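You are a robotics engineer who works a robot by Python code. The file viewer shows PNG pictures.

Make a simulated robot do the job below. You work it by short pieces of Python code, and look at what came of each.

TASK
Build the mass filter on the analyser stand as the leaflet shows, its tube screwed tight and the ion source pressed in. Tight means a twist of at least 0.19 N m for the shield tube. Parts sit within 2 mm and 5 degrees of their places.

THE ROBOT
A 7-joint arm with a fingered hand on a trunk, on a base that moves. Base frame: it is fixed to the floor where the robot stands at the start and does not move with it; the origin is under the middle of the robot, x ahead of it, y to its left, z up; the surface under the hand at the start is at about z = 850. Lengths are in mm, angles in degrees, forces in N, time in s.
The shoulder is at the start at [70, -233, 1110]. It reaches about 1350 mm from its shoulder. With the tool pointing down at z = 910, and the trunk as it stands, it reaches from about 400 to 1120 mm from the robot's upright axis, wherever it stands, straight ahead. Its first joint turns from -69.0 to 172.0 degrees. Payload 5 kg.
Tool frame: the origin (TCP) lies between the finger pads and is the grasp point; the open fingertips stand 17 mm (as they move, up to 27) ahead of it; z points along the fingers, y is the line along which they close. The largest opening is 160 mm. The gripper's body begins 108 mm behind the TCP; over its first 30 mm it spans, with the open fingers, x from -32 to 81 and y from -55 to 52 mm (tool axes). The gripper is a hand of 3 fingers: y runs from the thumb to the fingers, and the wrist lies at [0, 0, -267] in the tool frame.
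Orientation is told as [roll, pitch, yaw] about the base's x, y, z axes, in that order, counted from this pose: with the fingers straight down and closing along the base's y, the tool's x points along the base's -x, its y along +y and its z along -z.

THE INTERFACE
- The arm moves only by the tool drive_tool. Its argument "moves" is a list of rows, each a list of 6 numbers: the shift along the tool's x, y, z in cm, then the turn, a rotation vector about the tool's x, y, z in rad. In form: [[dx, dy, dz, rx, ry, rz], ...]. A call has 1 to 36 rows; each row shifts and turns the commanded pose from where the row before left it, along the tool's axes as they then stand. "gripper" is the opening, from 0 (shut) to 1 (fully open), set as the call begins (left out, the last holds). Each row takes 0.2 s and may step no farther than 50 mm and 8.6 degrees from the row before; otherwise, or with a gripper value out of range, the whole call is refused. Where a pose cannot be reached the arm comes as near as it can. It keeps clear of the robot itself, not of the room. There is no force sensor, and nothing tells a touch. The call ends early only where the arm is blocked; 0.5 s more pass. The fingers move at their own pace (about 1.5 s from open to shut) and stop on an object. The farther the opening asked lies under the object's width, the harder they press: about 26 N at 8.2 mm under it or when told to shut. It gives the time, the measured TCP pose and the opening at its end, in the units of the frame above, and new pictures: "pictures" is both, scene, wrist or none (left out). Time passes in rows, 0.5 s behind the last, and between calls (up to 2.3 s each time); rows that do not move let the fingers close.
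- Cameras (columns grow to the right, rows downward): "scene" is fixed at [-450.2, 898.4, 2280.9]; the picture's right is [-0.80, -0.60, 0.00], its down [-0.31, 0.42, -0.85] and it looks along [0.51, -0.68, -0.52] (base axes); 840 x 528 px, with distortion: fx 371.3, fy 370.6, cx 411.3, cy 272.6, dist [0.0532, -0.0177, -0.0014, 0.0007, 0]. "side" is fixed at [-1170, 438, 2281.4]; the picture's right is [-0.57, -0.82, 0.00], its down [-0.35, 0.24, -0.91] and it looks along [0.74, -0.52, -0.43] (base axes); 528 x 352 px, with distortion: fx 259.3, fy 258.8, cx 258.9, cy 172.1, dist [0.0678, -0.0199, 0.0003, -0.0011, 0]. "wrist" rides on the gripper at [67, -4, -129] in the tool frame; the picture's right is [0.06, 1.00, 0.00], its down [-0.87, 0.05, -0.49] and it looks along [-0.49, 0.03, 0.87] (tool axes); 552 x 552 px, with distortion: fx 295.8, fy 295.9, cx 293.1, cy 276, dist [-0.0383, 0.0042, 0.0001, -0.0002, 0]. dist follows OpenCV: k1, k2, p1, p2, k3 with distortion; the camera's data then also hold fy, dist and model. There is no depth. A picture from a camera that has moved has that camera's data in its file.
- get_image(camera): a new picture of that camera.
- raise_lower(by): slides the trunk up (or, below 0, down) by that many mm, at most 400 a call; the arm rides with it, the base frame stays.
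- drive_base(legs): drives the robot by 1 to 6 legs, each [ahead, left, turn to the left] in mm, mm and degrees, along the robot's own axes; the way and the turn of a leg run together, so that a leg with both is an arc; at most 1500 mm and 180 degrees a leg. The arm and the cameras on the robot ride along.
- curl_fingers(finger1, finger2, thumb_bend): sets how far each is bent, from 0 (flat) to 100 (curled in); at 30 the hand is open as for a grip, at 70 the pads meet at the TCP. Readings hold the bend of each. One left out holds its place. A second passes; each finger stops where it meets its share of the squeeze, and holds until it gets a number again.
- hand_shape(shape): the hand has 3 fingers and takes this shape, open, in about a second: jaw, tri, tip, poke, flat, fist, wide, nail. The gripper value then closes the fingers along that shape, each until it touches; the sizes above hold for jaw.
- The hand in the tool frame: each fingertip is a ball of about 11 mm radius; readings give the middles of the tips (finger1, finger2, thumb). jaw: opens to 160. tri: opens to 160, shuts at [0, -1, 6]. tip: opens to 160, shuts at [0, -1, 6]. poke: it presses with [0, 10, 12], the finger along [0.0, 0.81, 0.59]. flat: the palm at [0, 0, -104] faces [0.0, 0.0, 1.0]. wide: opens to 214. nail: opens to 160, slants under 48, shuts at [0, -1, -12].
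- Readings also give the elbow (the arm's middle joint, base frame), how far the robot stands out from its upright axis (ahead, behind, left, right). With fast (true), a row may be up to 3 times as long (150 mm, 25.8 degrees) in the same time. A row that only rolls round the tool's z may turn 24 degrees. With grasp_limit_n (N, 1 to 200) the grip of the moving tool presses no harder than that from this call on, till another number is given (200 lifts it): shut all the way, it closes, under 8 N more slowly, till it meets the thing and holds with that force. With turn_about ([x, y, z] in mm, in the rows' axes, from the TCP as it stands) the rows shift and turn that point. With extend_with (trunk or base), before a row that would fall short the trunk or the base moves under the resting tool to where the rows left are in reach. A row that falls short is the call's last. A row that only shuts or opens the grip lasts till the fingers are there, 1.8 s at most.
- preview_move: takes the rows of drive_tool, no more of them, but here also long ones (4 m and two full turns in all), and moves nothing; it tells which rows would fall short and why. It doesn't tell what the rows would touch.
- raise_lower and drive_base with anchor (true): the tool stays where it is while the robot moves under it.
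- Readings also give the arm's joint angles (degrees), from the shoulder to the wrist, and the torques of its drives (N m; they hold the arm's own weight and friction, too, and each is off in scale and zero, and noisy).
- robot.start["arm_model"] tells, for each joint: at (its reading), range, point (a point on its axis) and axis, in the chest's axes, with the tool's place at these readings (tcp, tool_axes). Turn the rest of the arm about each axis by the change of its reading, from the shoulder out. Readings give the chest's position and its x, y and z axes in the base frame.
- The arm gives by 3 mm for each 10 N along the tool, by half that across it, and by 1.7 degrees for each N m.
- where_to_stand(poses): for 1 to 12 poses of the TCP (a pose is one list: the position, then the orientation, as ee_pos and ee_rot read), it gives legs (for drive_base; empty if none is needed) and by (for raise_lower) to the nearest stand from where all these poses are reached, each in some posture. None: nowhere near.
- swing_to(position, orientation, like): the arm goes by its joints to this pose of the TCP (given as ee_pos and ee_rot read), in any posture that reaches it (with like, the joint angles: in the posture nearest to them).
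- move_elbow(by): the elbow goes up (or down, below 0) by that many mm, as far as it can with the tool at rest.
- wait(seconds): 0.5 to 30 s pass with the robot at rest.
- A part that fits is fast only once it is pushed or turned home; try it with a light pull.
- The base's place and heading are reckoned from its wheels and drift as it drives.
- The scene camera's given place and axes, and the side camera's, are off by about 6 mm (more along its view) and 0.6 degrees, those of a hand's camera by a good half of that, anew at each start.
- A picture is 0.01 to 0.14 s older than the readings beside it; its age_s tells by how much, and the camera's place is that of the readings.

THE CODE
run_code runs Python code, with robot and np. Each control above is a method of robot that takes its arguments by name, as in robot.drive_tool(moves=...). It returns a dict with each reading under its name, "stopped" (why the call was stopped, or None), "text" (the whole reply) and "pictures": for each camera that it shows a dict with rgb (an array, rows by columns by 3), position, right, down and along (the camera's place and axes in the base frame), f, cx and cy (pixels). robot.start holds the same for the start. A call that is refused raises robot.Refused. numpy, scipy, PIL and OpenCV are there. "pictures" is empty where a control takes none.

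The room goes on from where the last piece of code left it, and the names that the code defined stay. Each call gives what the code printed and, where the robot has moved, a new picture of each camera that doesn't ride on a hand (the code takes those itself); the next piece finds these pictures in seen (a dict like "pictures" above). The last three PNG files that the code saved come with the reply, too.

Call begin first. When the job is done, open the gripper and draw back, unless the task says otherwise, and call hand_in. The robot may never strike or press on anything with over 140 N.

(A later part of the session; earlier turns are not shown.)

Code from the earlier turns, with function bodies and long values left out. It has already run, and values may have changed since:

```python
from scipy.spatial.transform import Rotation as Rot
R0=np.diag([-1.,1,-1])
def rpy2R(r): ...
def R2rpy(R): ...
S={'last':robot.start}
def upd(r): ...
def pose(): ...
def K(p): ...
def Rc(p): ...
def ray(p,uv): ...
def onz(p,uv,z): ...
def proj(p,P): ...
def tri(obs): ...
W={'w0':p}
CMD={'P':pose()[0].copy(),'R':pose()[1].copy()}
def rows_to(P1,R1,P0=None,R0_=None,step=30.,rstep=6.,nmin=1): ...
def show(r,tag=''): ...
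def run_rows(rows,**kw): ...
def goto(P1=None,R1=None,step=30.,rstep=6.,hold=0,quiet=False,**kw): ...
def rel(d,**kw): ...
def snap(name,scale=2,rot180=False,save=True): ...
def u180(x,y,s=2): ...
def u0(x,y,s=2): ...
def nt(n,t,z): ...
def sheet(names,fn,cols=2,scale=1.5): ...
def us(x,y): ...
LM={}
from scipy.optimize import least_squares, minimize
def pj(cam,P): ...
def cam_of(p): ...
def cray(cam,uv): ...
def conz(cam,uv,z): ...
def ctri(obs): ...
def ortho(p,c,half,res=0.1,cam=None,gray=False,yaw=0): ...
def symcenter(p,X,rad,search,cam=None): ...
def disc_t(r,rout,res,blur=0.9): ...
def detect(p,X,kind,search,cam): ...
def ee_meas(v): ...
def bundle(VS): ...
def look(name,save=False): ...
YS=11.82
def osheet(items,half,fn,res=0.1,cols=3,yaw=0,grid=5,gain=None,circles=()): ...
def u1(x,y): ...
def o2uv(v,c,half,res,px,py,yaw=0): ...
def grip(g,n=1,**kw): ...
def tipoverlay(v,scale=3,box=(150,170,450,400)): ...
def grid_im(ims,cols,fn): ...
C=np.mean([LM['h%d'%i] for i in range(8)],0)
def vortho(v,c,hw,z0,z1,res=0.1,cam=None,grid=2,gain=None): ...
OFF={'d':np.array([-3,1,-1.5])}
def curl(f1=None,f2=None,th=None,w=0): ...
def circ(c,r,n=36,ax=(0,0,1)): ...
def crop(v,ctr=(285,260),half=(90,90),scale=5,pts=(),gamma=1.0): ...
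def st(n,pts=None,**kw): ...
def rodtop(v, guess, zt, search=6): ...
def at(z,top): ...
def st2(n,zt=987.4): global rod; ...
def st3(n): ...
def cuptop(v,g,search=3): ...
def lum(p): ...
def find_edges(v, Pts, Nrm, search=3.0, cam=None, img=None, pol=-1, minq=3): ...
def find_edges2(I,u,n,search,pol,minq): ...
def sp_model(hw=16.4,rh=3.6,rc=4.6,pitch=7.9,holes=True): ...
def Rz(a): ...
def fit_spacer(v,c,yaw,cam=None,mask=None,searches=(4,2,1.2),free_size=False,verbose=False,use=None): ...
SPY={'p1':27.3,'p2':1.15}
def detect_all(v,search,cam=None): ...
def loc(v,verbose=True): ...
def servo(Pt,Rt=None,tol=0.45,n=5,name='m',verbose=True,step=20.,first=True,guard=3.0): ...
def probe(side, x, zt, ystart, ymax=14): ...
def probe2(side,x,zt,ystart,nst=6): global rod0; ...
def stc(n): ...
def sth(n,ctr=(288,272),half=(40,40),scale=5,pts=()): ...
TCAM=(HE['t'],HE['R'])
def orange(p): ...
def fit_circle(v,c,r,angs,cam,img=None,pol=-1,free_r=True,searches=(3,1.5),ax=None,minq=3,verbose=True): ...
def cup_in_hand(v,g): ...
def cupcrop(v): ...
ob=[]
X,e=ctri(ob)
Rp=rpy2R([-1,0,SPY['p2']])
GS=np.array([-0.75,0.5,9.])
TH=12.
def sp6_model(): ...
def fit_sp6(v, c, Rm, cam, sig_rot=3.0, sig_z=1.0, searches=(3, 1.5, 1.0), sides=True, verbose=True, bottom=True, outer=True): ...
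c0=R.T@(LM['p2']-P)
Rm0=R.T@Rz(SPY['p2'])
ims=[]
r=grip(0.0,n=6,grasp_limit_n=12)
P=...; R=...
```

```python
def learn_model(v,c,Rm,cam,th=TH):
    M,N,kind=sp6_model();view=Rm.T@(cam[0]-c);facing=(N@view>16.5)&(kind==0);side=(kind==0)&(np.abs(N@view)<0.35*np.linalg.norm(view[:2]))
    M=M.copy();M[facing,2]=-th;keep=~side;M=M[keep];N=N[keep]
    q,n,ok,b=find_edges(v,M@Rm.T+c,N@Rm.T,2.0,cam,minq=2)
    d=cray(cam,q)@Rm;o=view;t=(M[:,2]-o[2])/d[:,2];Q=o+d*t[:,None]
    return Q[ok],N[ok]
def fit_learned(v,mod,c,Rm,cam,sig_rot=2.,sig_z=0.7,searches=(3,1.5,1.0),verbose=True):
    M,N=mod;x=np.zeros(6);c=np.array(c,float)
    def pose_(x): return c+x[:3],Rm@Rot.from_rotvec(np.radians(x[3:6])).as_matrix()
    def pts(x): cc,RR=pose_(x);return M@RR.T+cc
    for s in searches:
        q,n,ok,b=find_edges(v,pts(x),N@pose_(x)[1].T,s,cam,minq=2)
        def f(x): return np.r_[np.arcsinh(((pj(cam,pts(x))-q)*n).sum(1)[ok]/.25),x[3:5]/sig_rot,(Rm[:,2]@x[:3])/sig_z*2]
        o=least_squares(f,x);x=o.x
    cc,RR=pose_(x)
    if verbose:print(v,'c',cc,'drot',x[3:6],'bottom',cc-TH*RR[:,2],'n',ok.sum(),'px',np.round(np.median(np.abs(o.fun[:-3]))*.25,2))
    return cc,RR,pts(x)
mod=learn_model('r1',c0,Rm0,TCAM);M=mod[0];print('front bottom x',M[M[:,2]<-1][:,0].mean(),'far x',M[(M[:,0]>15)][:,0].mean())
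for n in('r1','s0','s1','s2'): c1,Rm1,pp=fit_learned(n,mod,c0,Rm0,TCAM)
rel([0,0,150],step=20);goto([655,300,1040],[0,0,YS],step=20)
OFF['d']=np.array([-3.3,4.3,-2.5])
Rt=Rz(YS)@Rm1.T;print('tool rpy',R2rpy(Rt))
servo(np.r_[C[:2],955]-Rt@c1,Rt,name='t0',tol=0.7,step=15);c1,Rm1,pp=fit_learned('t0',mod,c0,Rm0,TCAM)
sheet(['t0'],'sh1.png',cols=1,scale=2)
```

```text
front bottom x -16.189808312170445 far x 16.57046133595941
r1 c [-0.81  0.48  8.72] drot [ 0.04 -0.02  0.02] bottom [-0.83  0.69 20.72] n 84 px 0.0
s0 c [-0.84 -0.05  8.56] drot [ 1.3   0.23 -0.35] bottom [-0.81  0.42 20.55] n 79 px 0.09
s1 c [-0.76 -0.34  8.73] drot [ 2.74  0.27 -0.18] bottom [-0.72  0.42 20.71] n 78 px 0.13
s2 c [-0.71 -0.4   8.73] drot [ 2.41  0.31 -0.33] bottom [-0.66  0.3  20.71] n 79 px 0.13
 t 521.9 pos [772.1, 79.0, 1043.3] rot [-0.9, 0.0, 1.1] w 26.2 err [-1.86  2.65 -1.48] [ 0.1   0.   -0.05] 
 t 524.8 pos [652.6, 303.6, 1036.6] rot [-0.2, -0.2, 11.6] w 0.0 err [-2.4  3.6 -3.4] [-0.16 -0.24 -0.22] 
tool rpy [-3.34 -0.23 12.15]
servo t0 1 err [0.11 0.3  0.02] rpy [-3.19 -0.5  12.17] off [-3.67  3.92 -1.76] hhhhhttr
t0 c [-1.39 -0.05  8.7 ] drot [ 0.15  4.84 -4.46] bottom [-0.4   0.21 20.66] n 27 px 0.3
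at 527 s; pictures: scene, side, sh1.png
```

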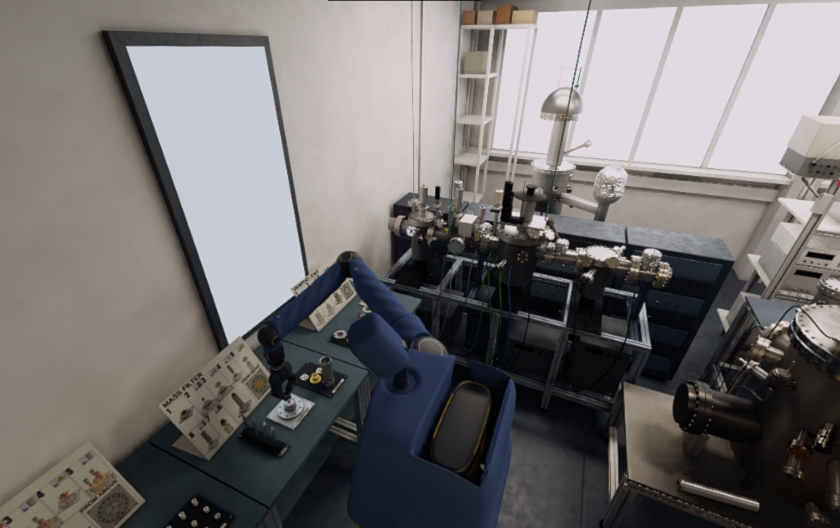

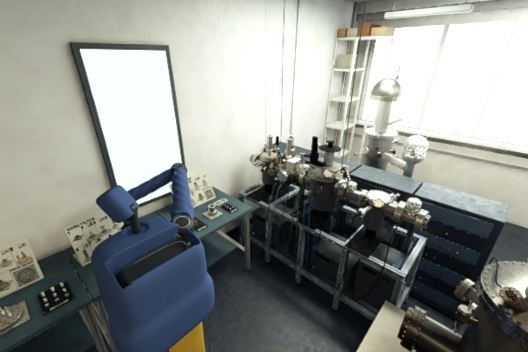

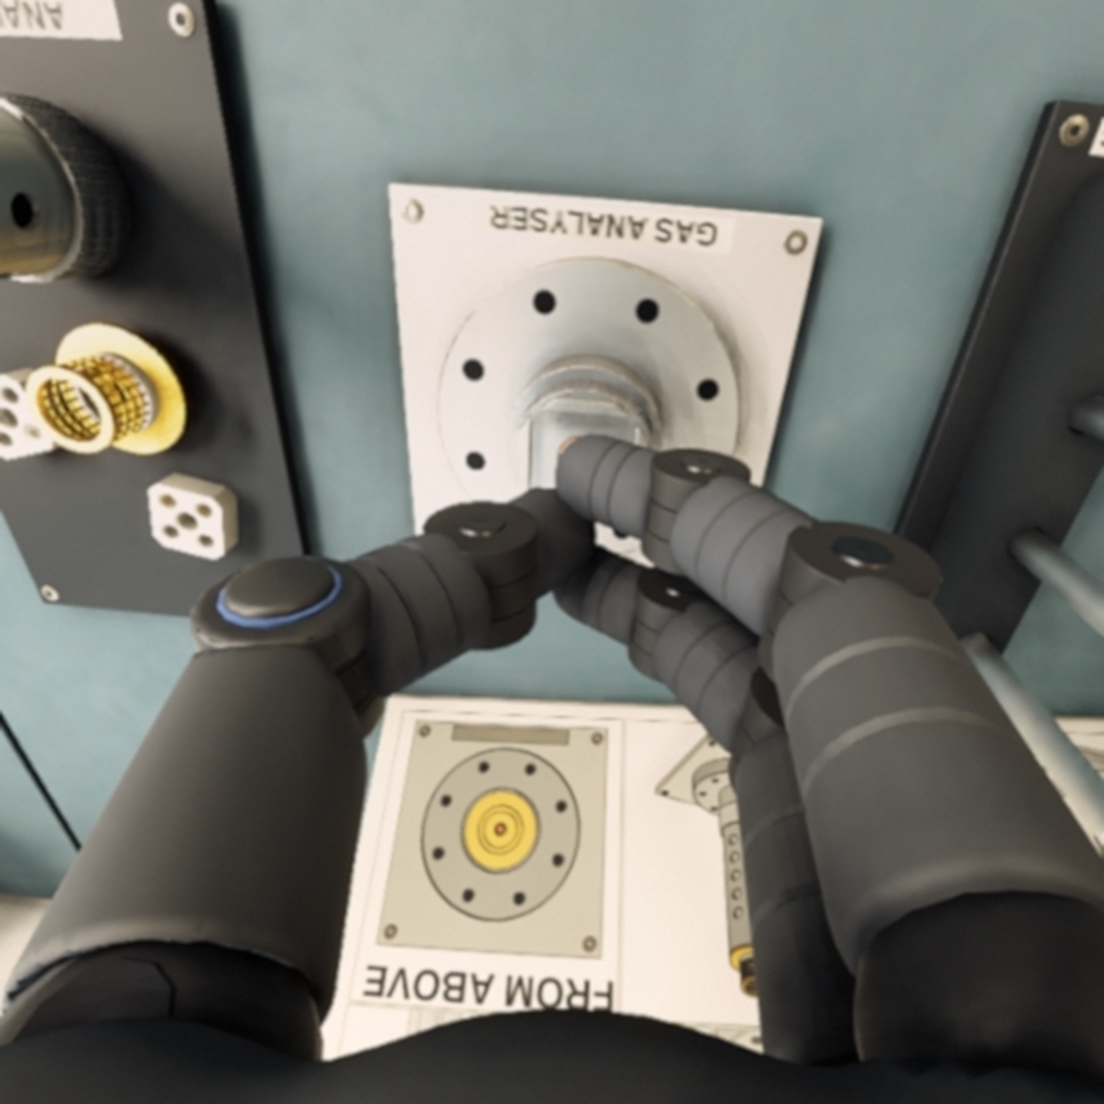

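```python
goto([650,300,1060],[0,0,12]);upd(robot.hand_shape(shape='nail'));grip(0.6)
goto([770,130,1060],[0,0,12]);goto([790,140,960],[0,0,12],hold=2);look('u0')
goto([760,140,960],[0,0,-50],hold=2);look('u1')
sheet(['u0','u1'],'sh1.png')
```

```text
t 528.1 pos [646.4, 305.5, 1058.3] rot [0.2, -0.1, 12.1] w 0.0 err [-3.6  5.5 -1.7] [ 0.22 -0.06  0.1 ] 
 t 532.7 pos [766.2, 132.9, 1059.6] rot [0.4, 0.1, 12.2] w 95.5 err [-3.8  2.9 -0.4] [0.37 0.18 0.2 ] 
 t 534.4 pos [785.9, 144.8, 956.6] rot [0.1, 0.0, 12.1] w 95.5 err [-4.1  4.8 -3.4] [0.1  0.02 0.1 ] 
 loc u0 TCP [786.43 144.49 956.14] [ 0.07  0.06 12.12] vs cmd [-3.57  4.49 -3.86] hhttp px 0.08
 t 537.1 pos [756.5, 144.4, 958.6] rot [0.2, 0.1, -50.2] w 95.5 err [-3.5  4.4 -1.4] [ 0.21 -0.09 -0.2 ] 
 loc u1 TCP [756.44 144.71 958.17] [  0.19   0.11 -50.14] vs cmd [-3.56  4.71 -1.83] tt px 0.13
at 537 s; pictures: scene, side, sh1.png
```

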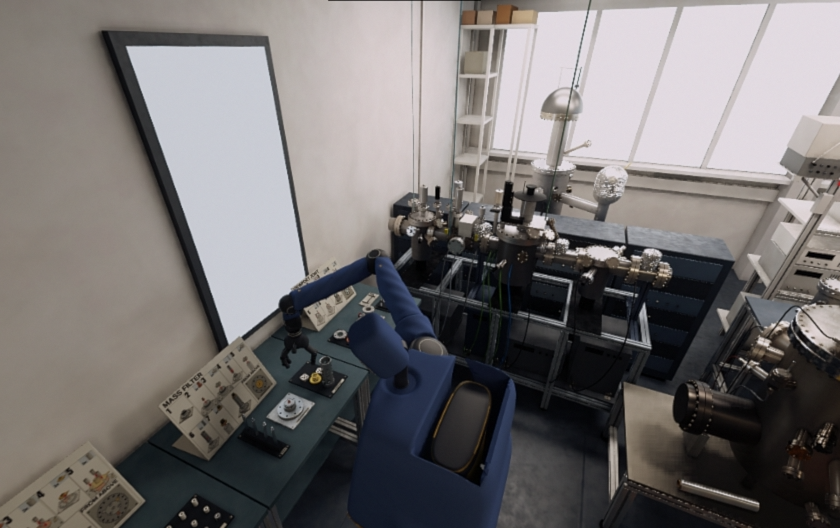

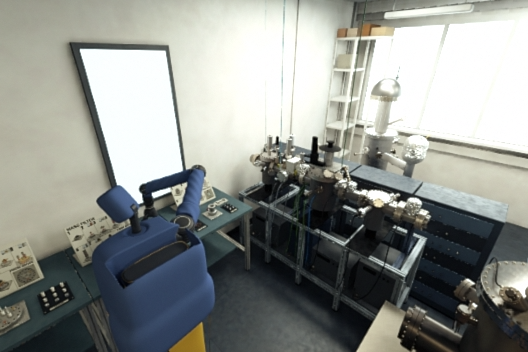

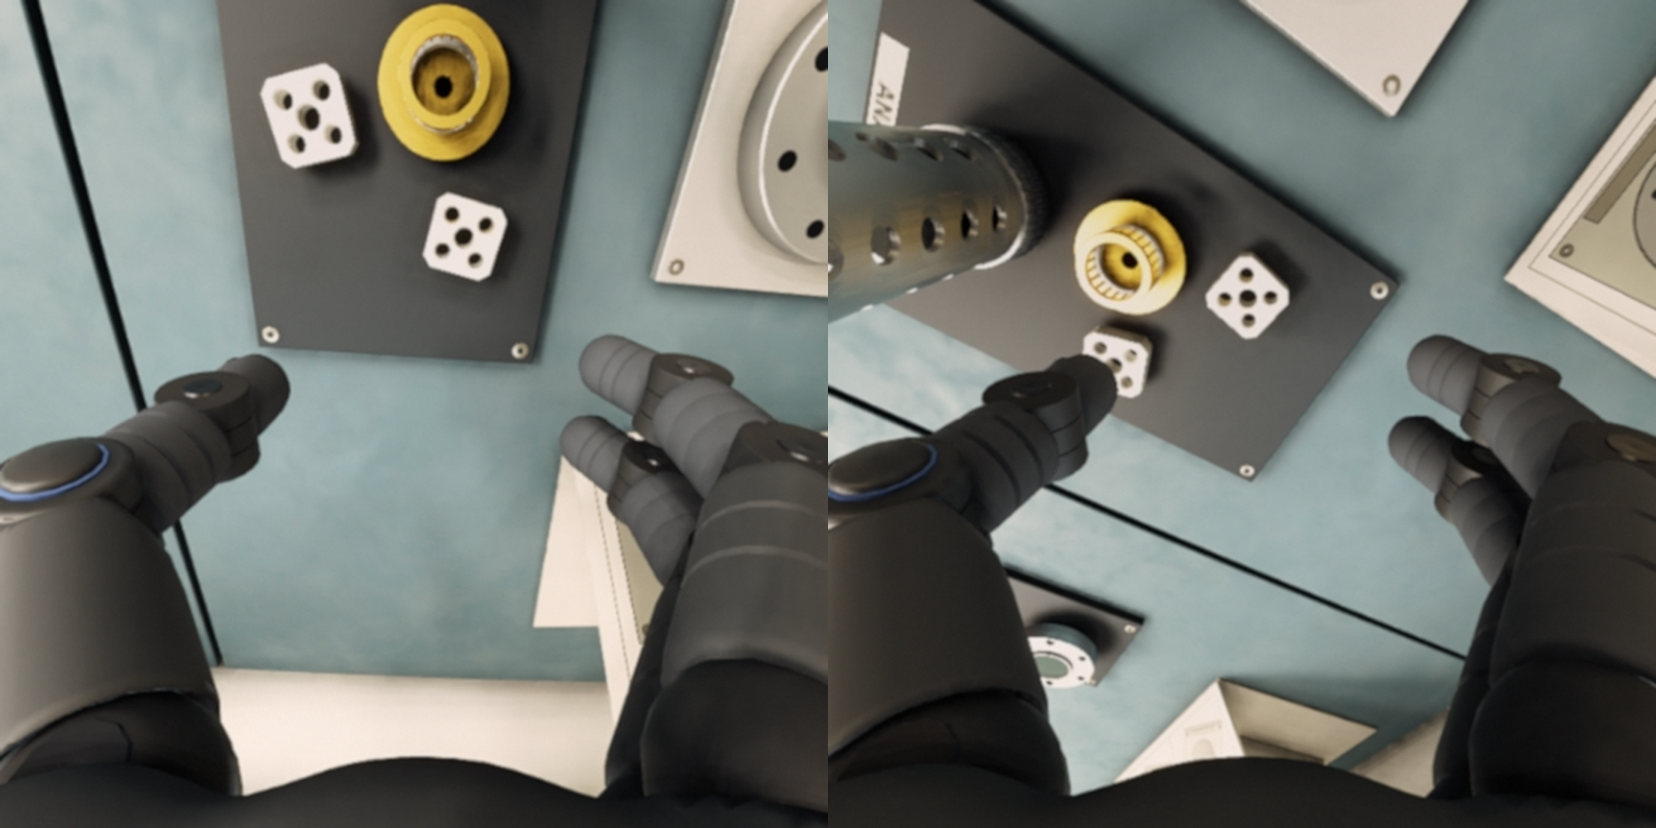

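```python
g=conz(W['u0']['cam'],[us(464,237)],868.1)[0];print(g)
best=None
ob=[]
for v in('u0','u1'):
    x=fit_spacer(v,g,3.,verbose=True,free_size=True,searches=(5,4,2,1.2));ob.append((v,pj(cam_of(W[v]),[x[0],x[1],868.1])[0]))
print(ctri(ob));x=fit_spacer('u0',g,x[2]);LM['p2']=np.array([x[0],x[1],868.1]);SPY['p2']=x[2];ACT=['p1','p2']
osheet([('u0',LM['p2']),('u1',LM['p2']),('d0',[772.47,80.67,868.1])],22,'t.png',res=0.09,yaw=SPY['p2'])
print('ion',[fit_circle(v,[691.5,123.5,893],16,np.arange(0,360,10),cam_of(W[v]),verbose=False) for v in('u1','n0','r1')])
```

```text
[744.31 147.9  868.1 ]
u0 spacer [744.96 148.32  -0.11   0.13   0.38   0.09] n 97 med px 0.09
u1 spacer [744.77 148.31   0.35   0.17   0.42   0.05] n 108 med px 0.11
(array([744.87, 148.31, 868.07]), array([0.1, 0.1]))
ion [array([691.84, 123.17,  16.03]), array([692.23, 122.81,  16.25]), array([692.01, 122.78,  16.07])]
at 537 s; pictures: t.png
```

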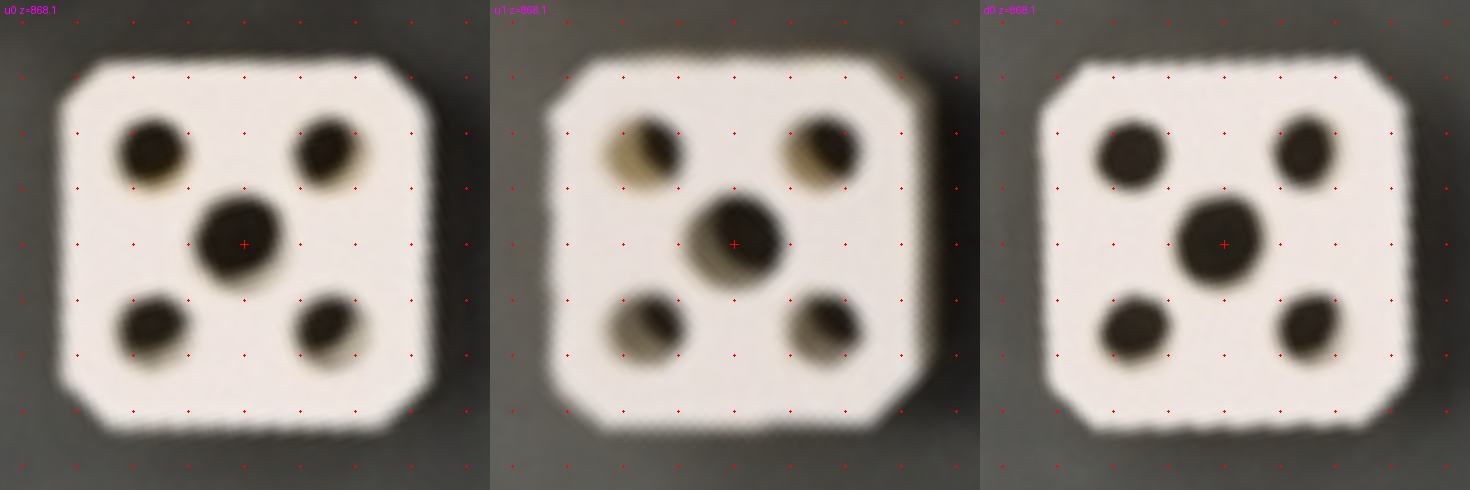

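```python
SPY['p2']=0.2;LM['p2']=np.array([744.87,148.31,868.1])
goto([750,148,1040],[0,0,0.2]);r=grip(42/160,n=3);print(r['width'],r['fingertips'])
OFF['d']=np.array([-3.5,4.5,-2.5]);Rp=rpy2R([0,0,SPY['p2']])
GN=np.array([-0.75,-0.5,0.])
servo(np.r_[LM['p2'][:2],900]-Rp@GN,Rp,name='r0',tol=0.8);print(S['last']['fingertips'])
servo(np.r_[LM['p2'][:2],872]-Rp@GN,Rp,name='r1',tol=0.6,step=8)
grid_im([crop('r0',ctr=(285,270),half=(130,100),scale=3),crop('r1',ctr=(285,270),half=(130,100),scale=3)],2,'t.png')
```

```text
t 539.4 pos [746.3, 151.8, 1037.5] rot [0.4, -0.2, 0.1] w 95.5 err [-3.7  3.8 -2.5] [ 0.4 -0.2 -0.1] 
41.1 [[15.4, 31.0, -11.2], [-15.0, 30.4, -12.3], [0.8, -33.3, -12.2]]
servo r0 1 err [ 0.01 -0.03 -0.3 ] rpy [ 0.28 -0.1   0.06] off [-3.18  4.9  -1.63] tpp
[[14.7, 31.9, -12.3], [-15.0, 30.4, -12.3], [0.8, -33.3, -12.2]]
servo r1 0 err [-0.02  0.24 -0.32] rpy [ 0.31 -0.1  -0.  ] off [-3.31  5.02 -2.15] tp
at 545 s; pictures: scene, side, t.png
```

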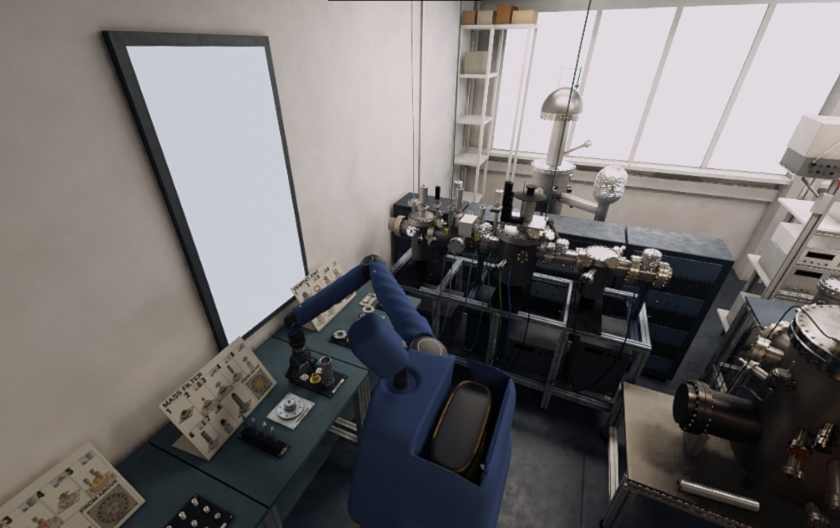

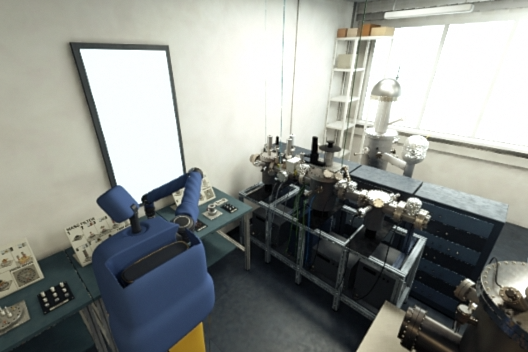

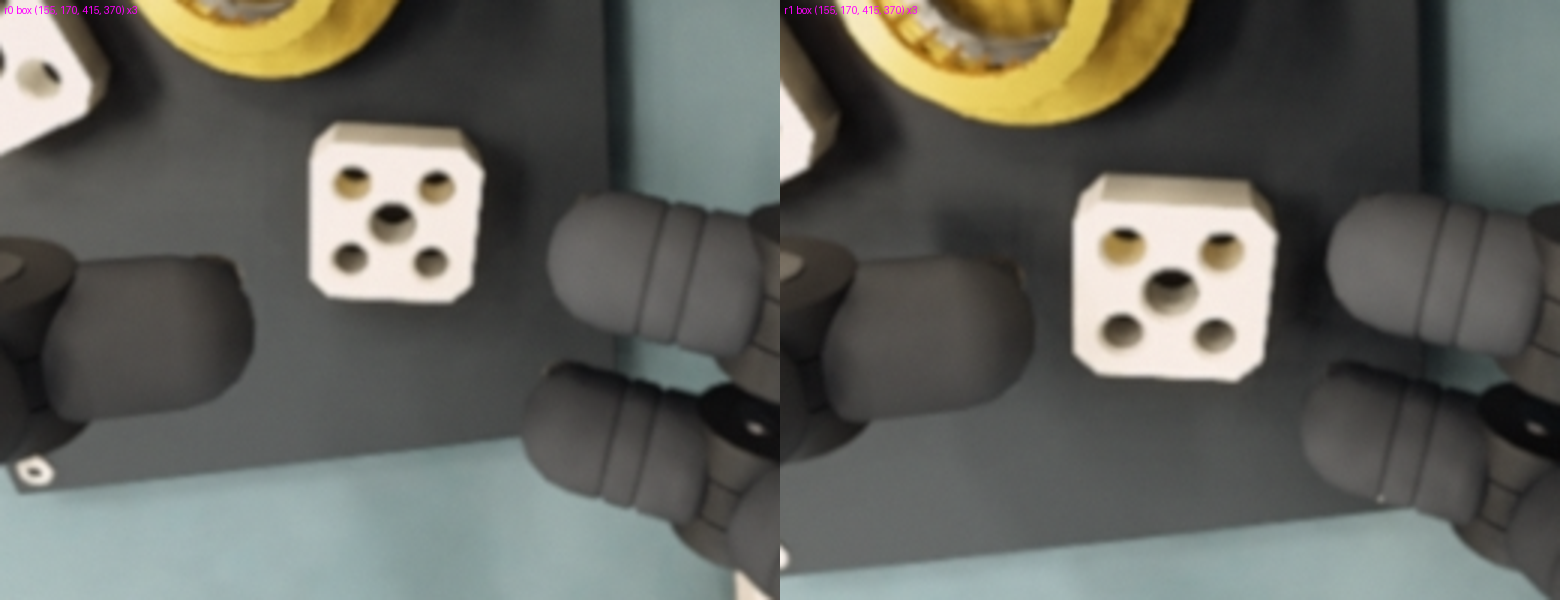

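```python
def descend(n,dz=2.,thr=1.6,name='m',quiet=False):
    snap(name,save=False);P0,Ra=loc(name,False);off0=P0-CMD['P'];hist=[]
    for k in range(n):
        rel([0,0,-dz],quiet=True,hold=1);snap(name,save=False);P,R=loc(name,False);o=P-CMD['P']-off0
        if not quiet:print('  z %.2f'%P[2],'lag',o,'rpy',R2rpy(R),'tq',S['last']['joint torques'][:4])
        if o[2]>thr:break
    return P,R,o
rel([0,0,-6],step=3,quiet=True)
P,R,o=descend(7,name='r1');print(S['last']['fingertips'])
grid_im([crop('r1',ctr=(285,270),half=(160,110),scale=3)],1,'t.png')
```

```text
z 862.97 lag [ 0.64 -0.2  -0.86] rpy [ 0.33 -0.07 -0.  ] tq [30.37, -8.25, 21.23, -0.26]
  z 860.68 lag [ 0.25  0.31 -1.15] rpy [ 0.35 -0.05 -0.  ] tq [30.78, -7.86, 21.03, -0.09]
  z 858.51 lag [ 0.49 -1.05 -1.32] rpy [ 0.3  -0.08  0.01] tq [30.64, -9.14, 20.98, -0.76]
  z 856.99 lag [ 0.44 -1.12 -0.84] rpy [ 0.34 -0.09  0.01] tq [31.24, -9.07, 21.45, -0.18]
  z 856.02 lag [ 1.06 -1.13  0.19] rpy [ 0.31 -0.15  0.06] tq [28.74, -9.32, 20.8, -0.94]
  z 855.88 lag [ 1.06 -0.67  2.05] rpy [ 0.29 -0.18  0.05] tq [26.95, -9.59, 18.81, 0.08]
[[14.8, 31.3, -12.4], [-15.0, 30.4, -12.3], [0.1, -33.7, -13.9]]
at 549 s; pictures: scene, side, t.png
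```

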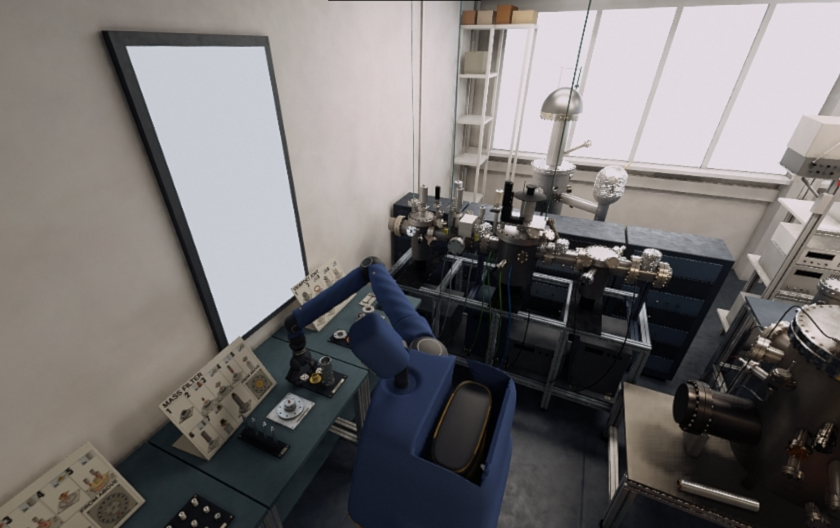

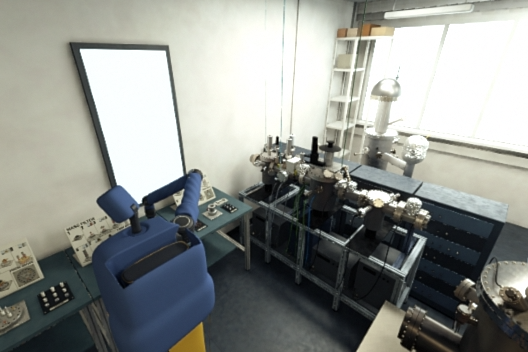

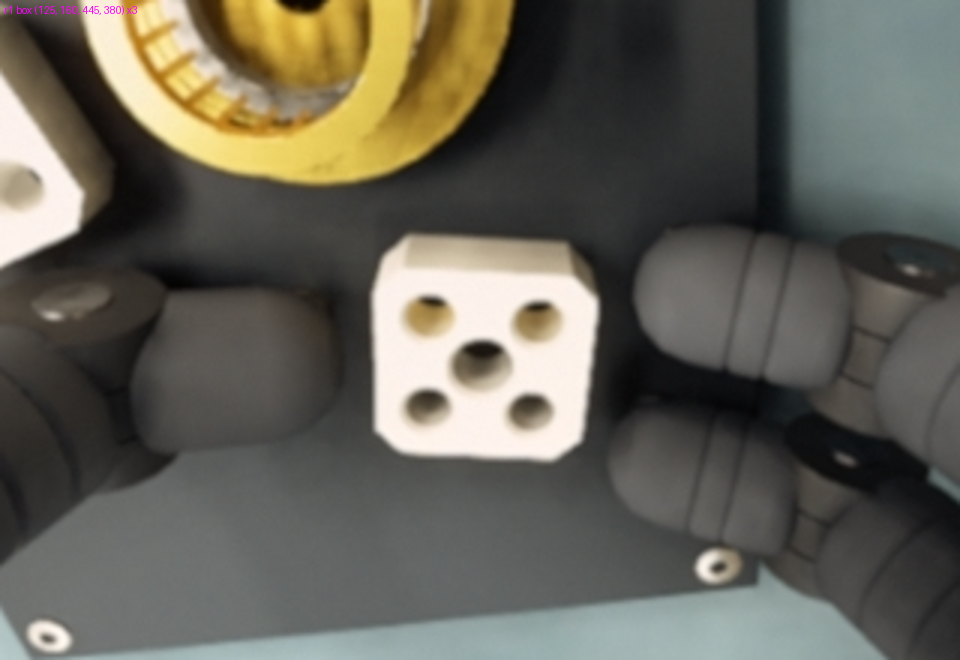

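```python
rel([-0.5,0,1.8],quiet=True,hold=1);P,R=look('r1')
c0=R.T@(LM['p2']-P);Rm0=R.T@Rz(SPY['p2']);print(c0);mod=learn_model('r1',c0,Rm0,TCAM)
ACT=['p1'];ims=[]
r=grip(0.0,n=8,grasp_limit_n=12);print(r['width'],r['fingertips'])
def sps(n,**kw):
    global c1,Rm1
    snap(n,save=False);P,R=loc(n,False);c1,Rm1,pp=fit_learned(n,mod,c0,Rm0,TCAM,**kw);ims.append(crop(n,ctr=(288,278),half=(65,55),scale=3,pts=[P+pp@R.T]));print('    w',S['last']['width'],'TCP',P);return P,R
sps('s0');rel([0,0,5],step=3,hold=1,quiet=True);sps('s1')
for k in range(2):
    rel([25,0,0],quiet=True,step=25);rel([-25,0,0],quiet=True,step=25);rel([0,20,0],quiet=True,step=25);rel([0,-20,0],quiet=True,step=25);
    upd(robot.wait(seconds=5));sps('s%d'%(k+2))
grid_im(ims,4,'t.png')
```

```text
loc r1 TCP [744.21 148.66 856.86] [ 0.53 -0.18 -0.04] vs cmd [-2.7   4.64 -0.76] ttp px 0.13
[ -0.7   -0.25 -11.24]
26.7 [[14.4, 22.2, -11.5], [-15.0, 23.1, -10.7], [-0.7, -26.1, -14.2]]
s0 c [ -1.44  -0.48 -12.02] drot [ 0.11 -0.03  0.03] bottom [-1.41 -0.57 -0.02] n 81 px 0.11
    w 26.7 TCP [743.74 149.34 855.92]
s1 c [ -1.35  -0.54 -12.03] drot [0.22 0.18 0.01] bottom [-1.27 -0.61 -0.03] n 81 px 0.12
    w 26.3 TCP [743.94 148.33 859.63]
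s2 c [ -1.37  -0.55 -11.99] drot [0.23 0.11 0.02] bottom [-1.31 -0.61  0.01] n 81 px 0.11
    w 26.3 TCP [743.29 149.04 859.49]
s3 c [ -1.43  -0.82 -11.98] drot [ 1.18  0.12 -0.21] bottom [-1.36 -0.68  0.02] n 81 px 0.1
    w 26.8 TCP [744.97 147.5  859.33]
at 569 s; pictures: scene, side, t.png
```

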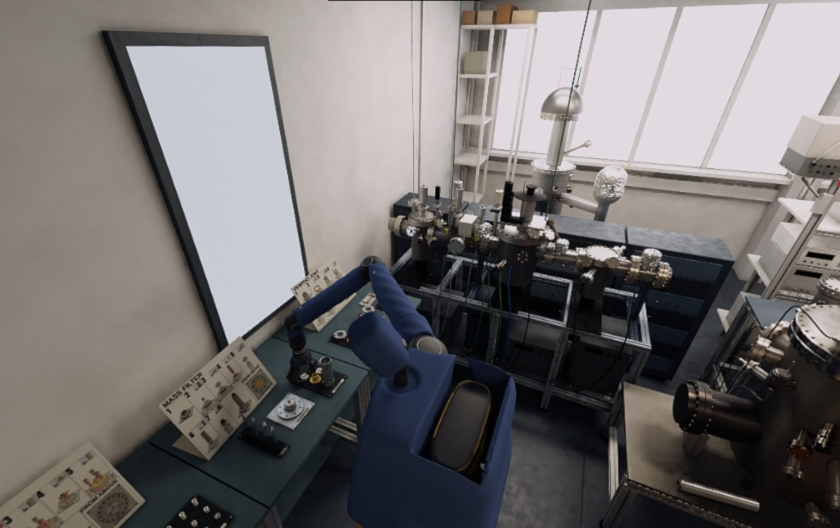

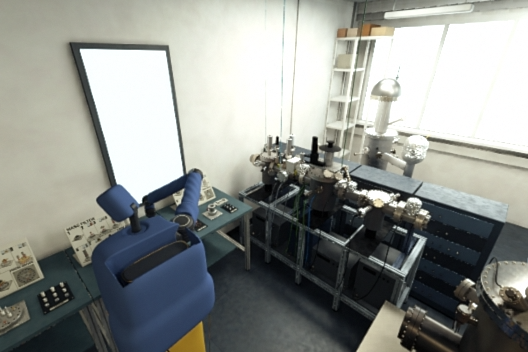

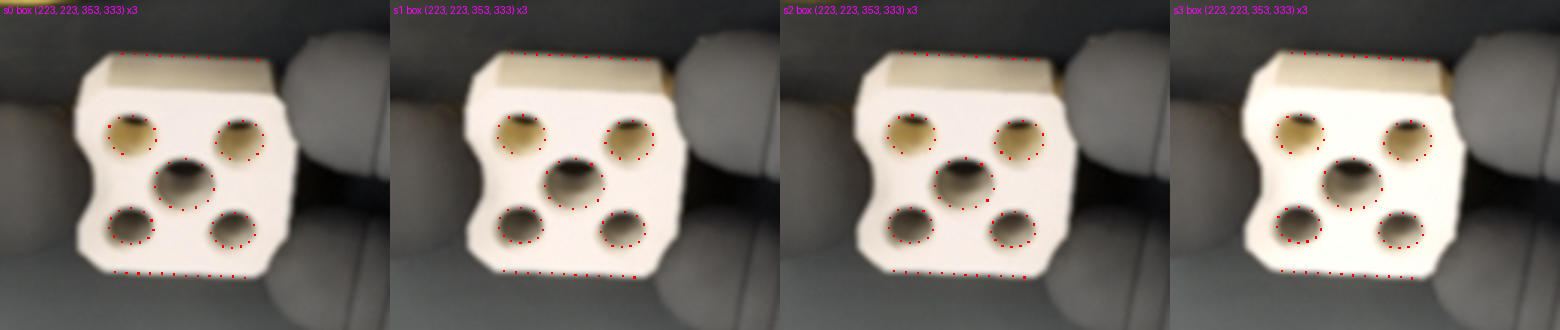

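```python
ims=[]
rel([0,0,35],step=8,quiet=True,hold=1);sps('s1')
rel([0,0,40],step=8,quiet=True,hold=1);sps('s1')
Rt=Rz(YS)@(0*Rm1+Rm1).T;print(R2rpy(Rt))
goto([700,235,CMD['P'][2]],[0,0,6],step=10,hold=1);sps('s2')
Rt=Rz(YS)@Rm1.T;OFF['d']=np.array([-3.3,4.5,-1.8]);cb=c1-TH*Rm1[:,2]
servo(np.r_[C[:2],932]-Rt@cb,Rt,name='t0',tol=0.6,step=10);P,R=sps('t0');print(R2rpy(R@Rm1@R0))
grid_im(ims,4,'t.png');sheet(['t0'],'sh1.png',cols=1,scale=2)
```

```text
s1 c [ -1.37  -0.82 -12.06] drot [ 1.11  0.01 -0.27] bottom [-1.33 -0.7  -0.06] n 79 px 0.07
    w 26.8 TCP [743.99 147.9  895.39]
s1 c [ -1.55  -0.73 -11.81] drot [ 0.91  0.2  -0.36] bottom [-1.47 -0.65  0.19] n 80 px 0.11
    w 26.8 TCP [744.84 147.58 934.47]
[-0.38 -0.38 11.95]
 t 575.3 pos [695.6, 241.1, 936.3] rot [0.3, 0.1, 5.8] w 26.8 err [-4.4   6.1  -1.32] [ 0.29  0.13 -0.2 ] 
s2 c [ -1.62  -0.74 -11.7 ] drot [ 0.46 -0.04 -0.67] bottom [-1.59 -0.76  0.3 ] n 74 px 0.13
    w 26.8 TCP [696.92 239.47 935.42]
servo t0 2 err [-0.17 -0.08  0.43] rpy [ 0.17 -0.17 12.18] off [-2.13  4.04 -1.66] hhhhh
t0 c [ -1.49  -0.15 -11.72] drot [-1.66  0.11 -0.09] bottom [-1.43 -0.61  0.27] n 79 px 0.14
    w 26.0 TCP [648.25 307.47 932.72]
[-2.02  0.13 12.33]
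at 579 s; pictures: scene, side, t.png, sh1.png
```

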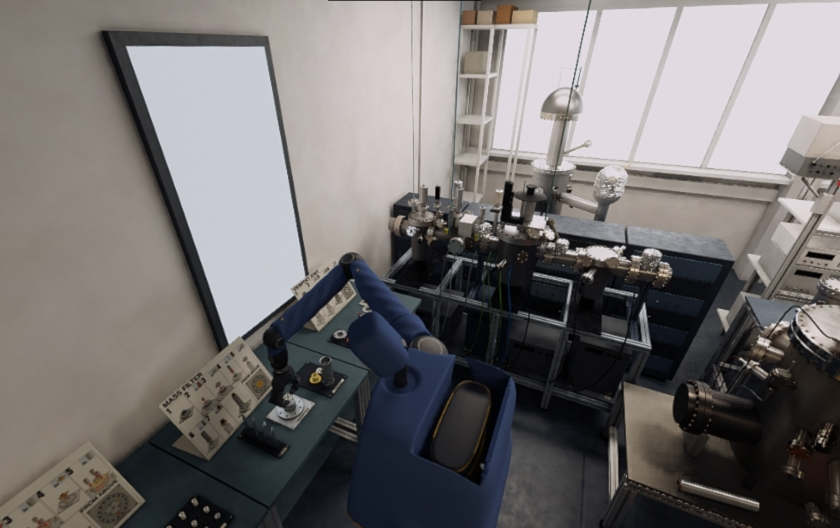

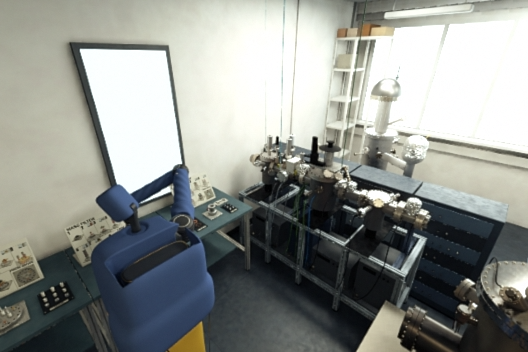

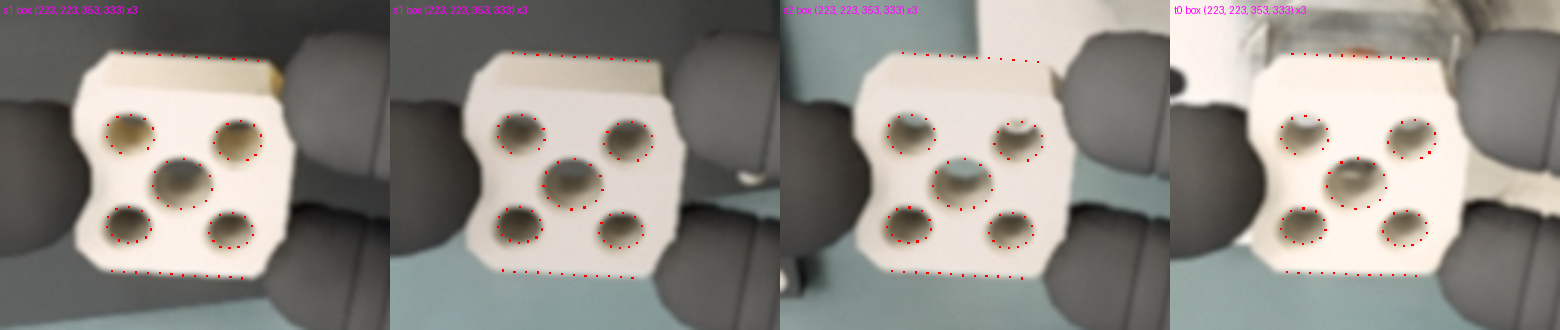

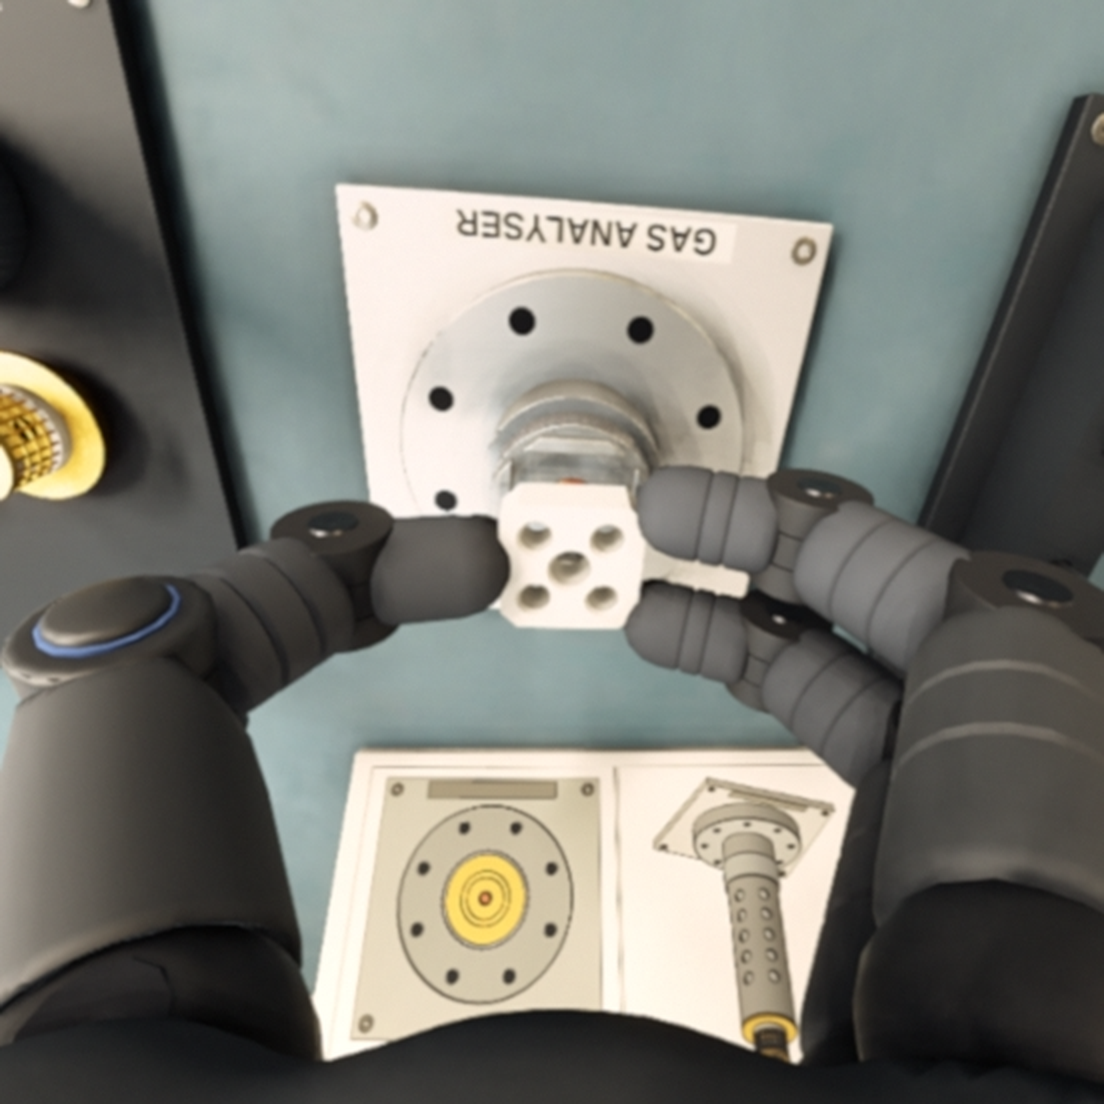

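```python
ims=[];TG=C[:2]+[-0.25,-0.12]
def sp_go(z,tol=0.35,n=4,guard=2.2,tilt=0.7,tg=None,yaw=None):
    tg=TG if tg is None else tg;yaw=YS if yaw is None else yaw
    Rn=Rot.from_matrix(Rm1@R0).as_euler('xyz',degrees=True);Rme=Rot.from_euler('xyz',Rn*[tilt,tilt,1],degrees=True).as_matrix()@R0 if False else Rm1
    Rt=Rz(yaw)@Rm1.T;Rf=rpy2R([0,0,R2rpy(Rt)[2]]);Rt=Rot.from_rotvec(tilt*Rot.from_matrix(Rt@Rf.T).as_rotvec()).as_matrix()@Rf
    Rerr=W['t0']['tcp'][1]@W['t0']['cmd'][1].T
    cb=c1-TH*Rm1[:,2];servo(np.r_[tg,z]-Rt@cb,Rerr.T@Rt if np.degrees(Rot.from_matrix(Rerr).magnitude())<0.6 else Rt,name='t0',tol=tol,step=4,n=n,guard=guard);P,R=sps('t0')
    cb=c1-TH*Rm1[:,2];print('  -> bottom',P+R@cb-[C[0],C[1],0],'rpy',Rot.from_matrix(R@Rm1).as_euler('xyz',degrees=True))
sp_go(922);sp_go(918,n=2);sp_go(913.5,n=2)
grid_im(ims,4,'t.png')
```

```text
servo t0 3 err [ 0.22 -0.42  0.12] rpy [ 1.68 -0.43 11.57] off [-1.87  3.79 -2.05] hhhh
t0 c [ -1.34  -0.53 -11.79] drot [-0.14 -1.02 -0.07] bottom [-1.52 -0.67  0.21] n 80 px 0.13
    w 25.9 TCP [648.58 306.9  922.41]
  -> bottom [  0.07  -0.59 922.19] rpy [ 1.01 -1.28 11.72]
servo t0 1 err [-0.39  0.42 -0.36] rpy [ 0.5   0.51 11.61] off [-2.27  4.41 -1.83] hhhh
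t0 c [ -1.42  -0.54 -11.7 ] drot [-0.38 -0.9  -0.19] bottom [-1.57 -0.73  0.3 ] n 76 px 0.12
    w 25.9 TCP [647.88 307.79 917.88]
  -> bottom [ -0.57   0.25 917.55] rpy [-0.41 -0.21 11.66]
servo t0 1 err [-0.45  0.14 -0.33] rpy [ 0.57  0.5  12.07] off [-2.19  4.27 -1.95] hhhh
t0 c [ -1.74  -0.69 -11.29] drot [-0.32 -0.28 -0.38] bottom [-1.76 -0.87  0.71] n 78 px 0.14
    w 25.9 TCP [647.75 307.56 913.49]
  -> bottom [ -0.49  -0.06 912.75] rpy [-0.28  0.4  11.93]
at 585 s; pictures: scene, side, t.png
```

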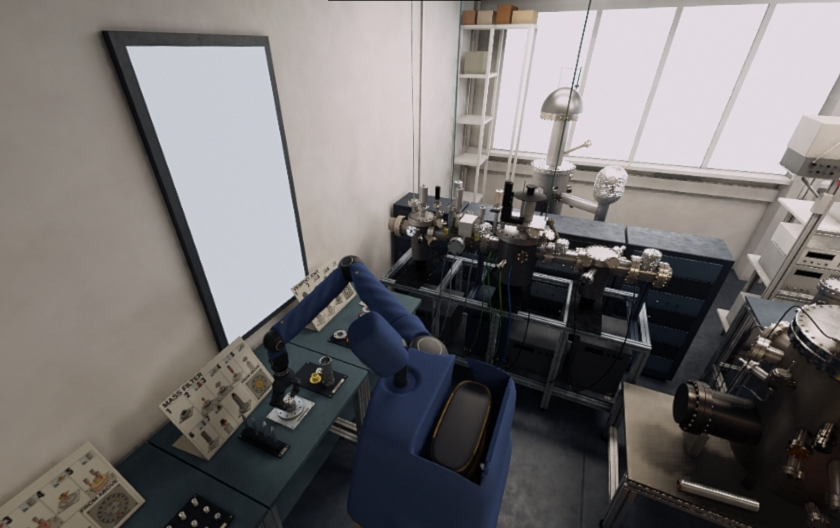

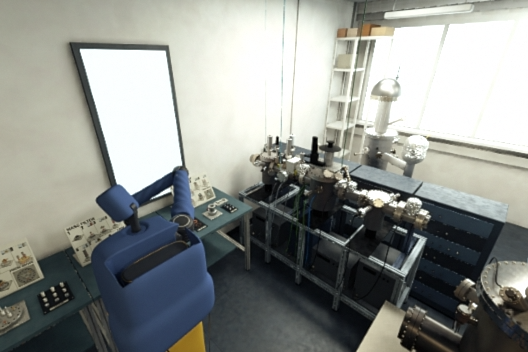

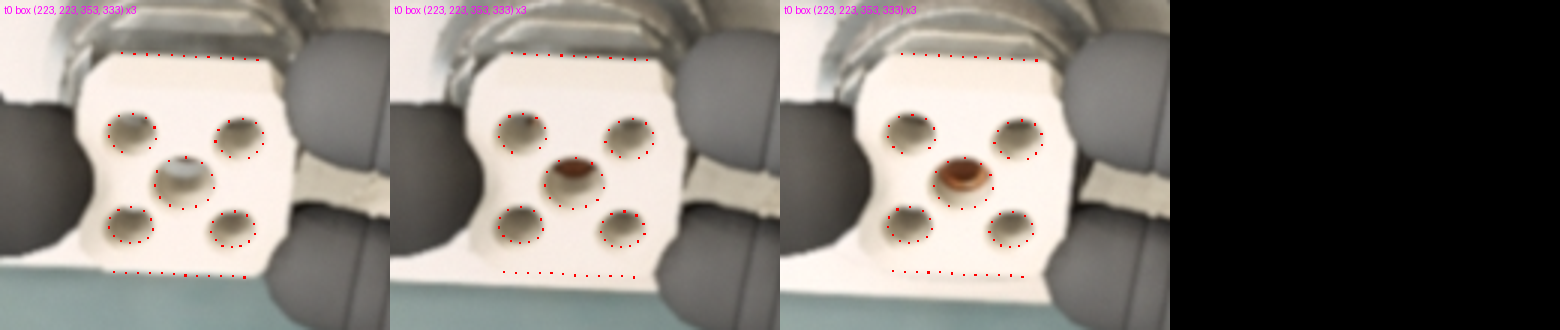

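```python
ims=[]
rel([0.3,0,-1.0],quiet=True,hold=1)
P,R,o=descend(3,dz=1.,thr=0.8,name='t0');P,R=sps('t0');print(P+R@(c1-TH*Rm1[:,2])-[C[0],C[1],0])
r=grip(38/160,n=4);print(r['width']);sth('t1',ctr=(288,278),half=(65,55),scale=3)
rel([0,0,20],step=5,quiet=True);grip(0.55)
goto([690,315,960],[0,0,12],hold=2);look('q0')
goto([645,305,955],[0,0,12],hold=2);look('q1')
goto([650,305,955],[0,0,100],hold=2);look('q2')
ob=[]
for v in('q0','q1','q2'):
    x=fit_spacer(v,[C[0],C[1],920],YS,use='holes',verbose=True);ob.append((v,pj(cam_of(W[v]),[x[0],x[1],920])[0]))
X,e=ctri(ob);print('spacer top',X-[C[0],C[1],0],e)
osheet([(v,[C[0],C[1],920]) for v in('q0','q1','q2')],28,'t2.png',res=0.11,yaw=YS,gain='auto',circles=[(a,b,3.7) for a in(-8,8) for b in(-8,8)])
grid_im(ims,4,'t.png')
```

```text
z 911.99 lag [ 0.24 -0.18  0.15] rpy [ 0.65  0.57 12.09] tq [30.34, -6.47, 20.84, 0.02]
  z 911.73 lag [ 0.09 -0.55  0.89] rpy [ 0.63  0.49 12.1 ] tq [29.74, -5.21, 19.98, -0.08]
t0 c [ -1.73  -0.67 -11.42] drot [ 0.   -0.53 -0.15] bottom [-1.81 -0.78  0.58] n 79 px 0.14
    w 26.4 TCP [648.27 307.1  911.73]
[  0.06  -0.43 911.13]
37.2
 t 591.3 pos [687.2, 317.7, 959.3] rot [0.4, -0.1, 12.2] w 88.1 err [-2.8  2.7 -0.7] [ 0.41 -0.01  0.2 ] 
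 loc q0 TCP [686.61 318.06 959.09] [ 0.37 -0.04 12.13] vs cmd [-3.39  3.06 -0.91] hhhhhhhh px 0.04
 t 592.5 pos [643.0, 309.7, 954.5] rot [0.4, -0.2, 12.2] w 88.1 err [-2.   4.7 -0.5] [ 0.43 -0.11  0.2 ] 
 loc q1 TCP [642.43 309.57 953.36] [ 0.33 -0.09 12.11] vs cmd [-2.57  4.57 -1.64] hhhhhhtr px 0.08
 t 596.1 pos [646.6, 308.8, 951.8] rot [0.2, -0.3, 100.1] w 88.1 err [-3.4  3.8 -3.2] [0.26 0.25 0.1 ] 
 loc q2 TCP [648.36 309.76 952.98] [  0.14  -0.27 100.11] vs cmd [-1.64  4.76 -2.02] hhhhhhr px 0.03
q0 spacer [650.1  307.13  11.65  -0.     0.22   0.08] n 55 med px 0.1
q1 spacer [650.19 307.12  11.86  -0.     0.21   0.01] n 54 med px 0.14
q2 spacer [650.16 306.98  11.73  -0.     0.2    0.03] n 54 med px 0.11
spacer top [  0.03  -0.04 919.89] [0.06 0.07 0.06]
at 596 s; pictures: scene, side, t2.png, t.png
```

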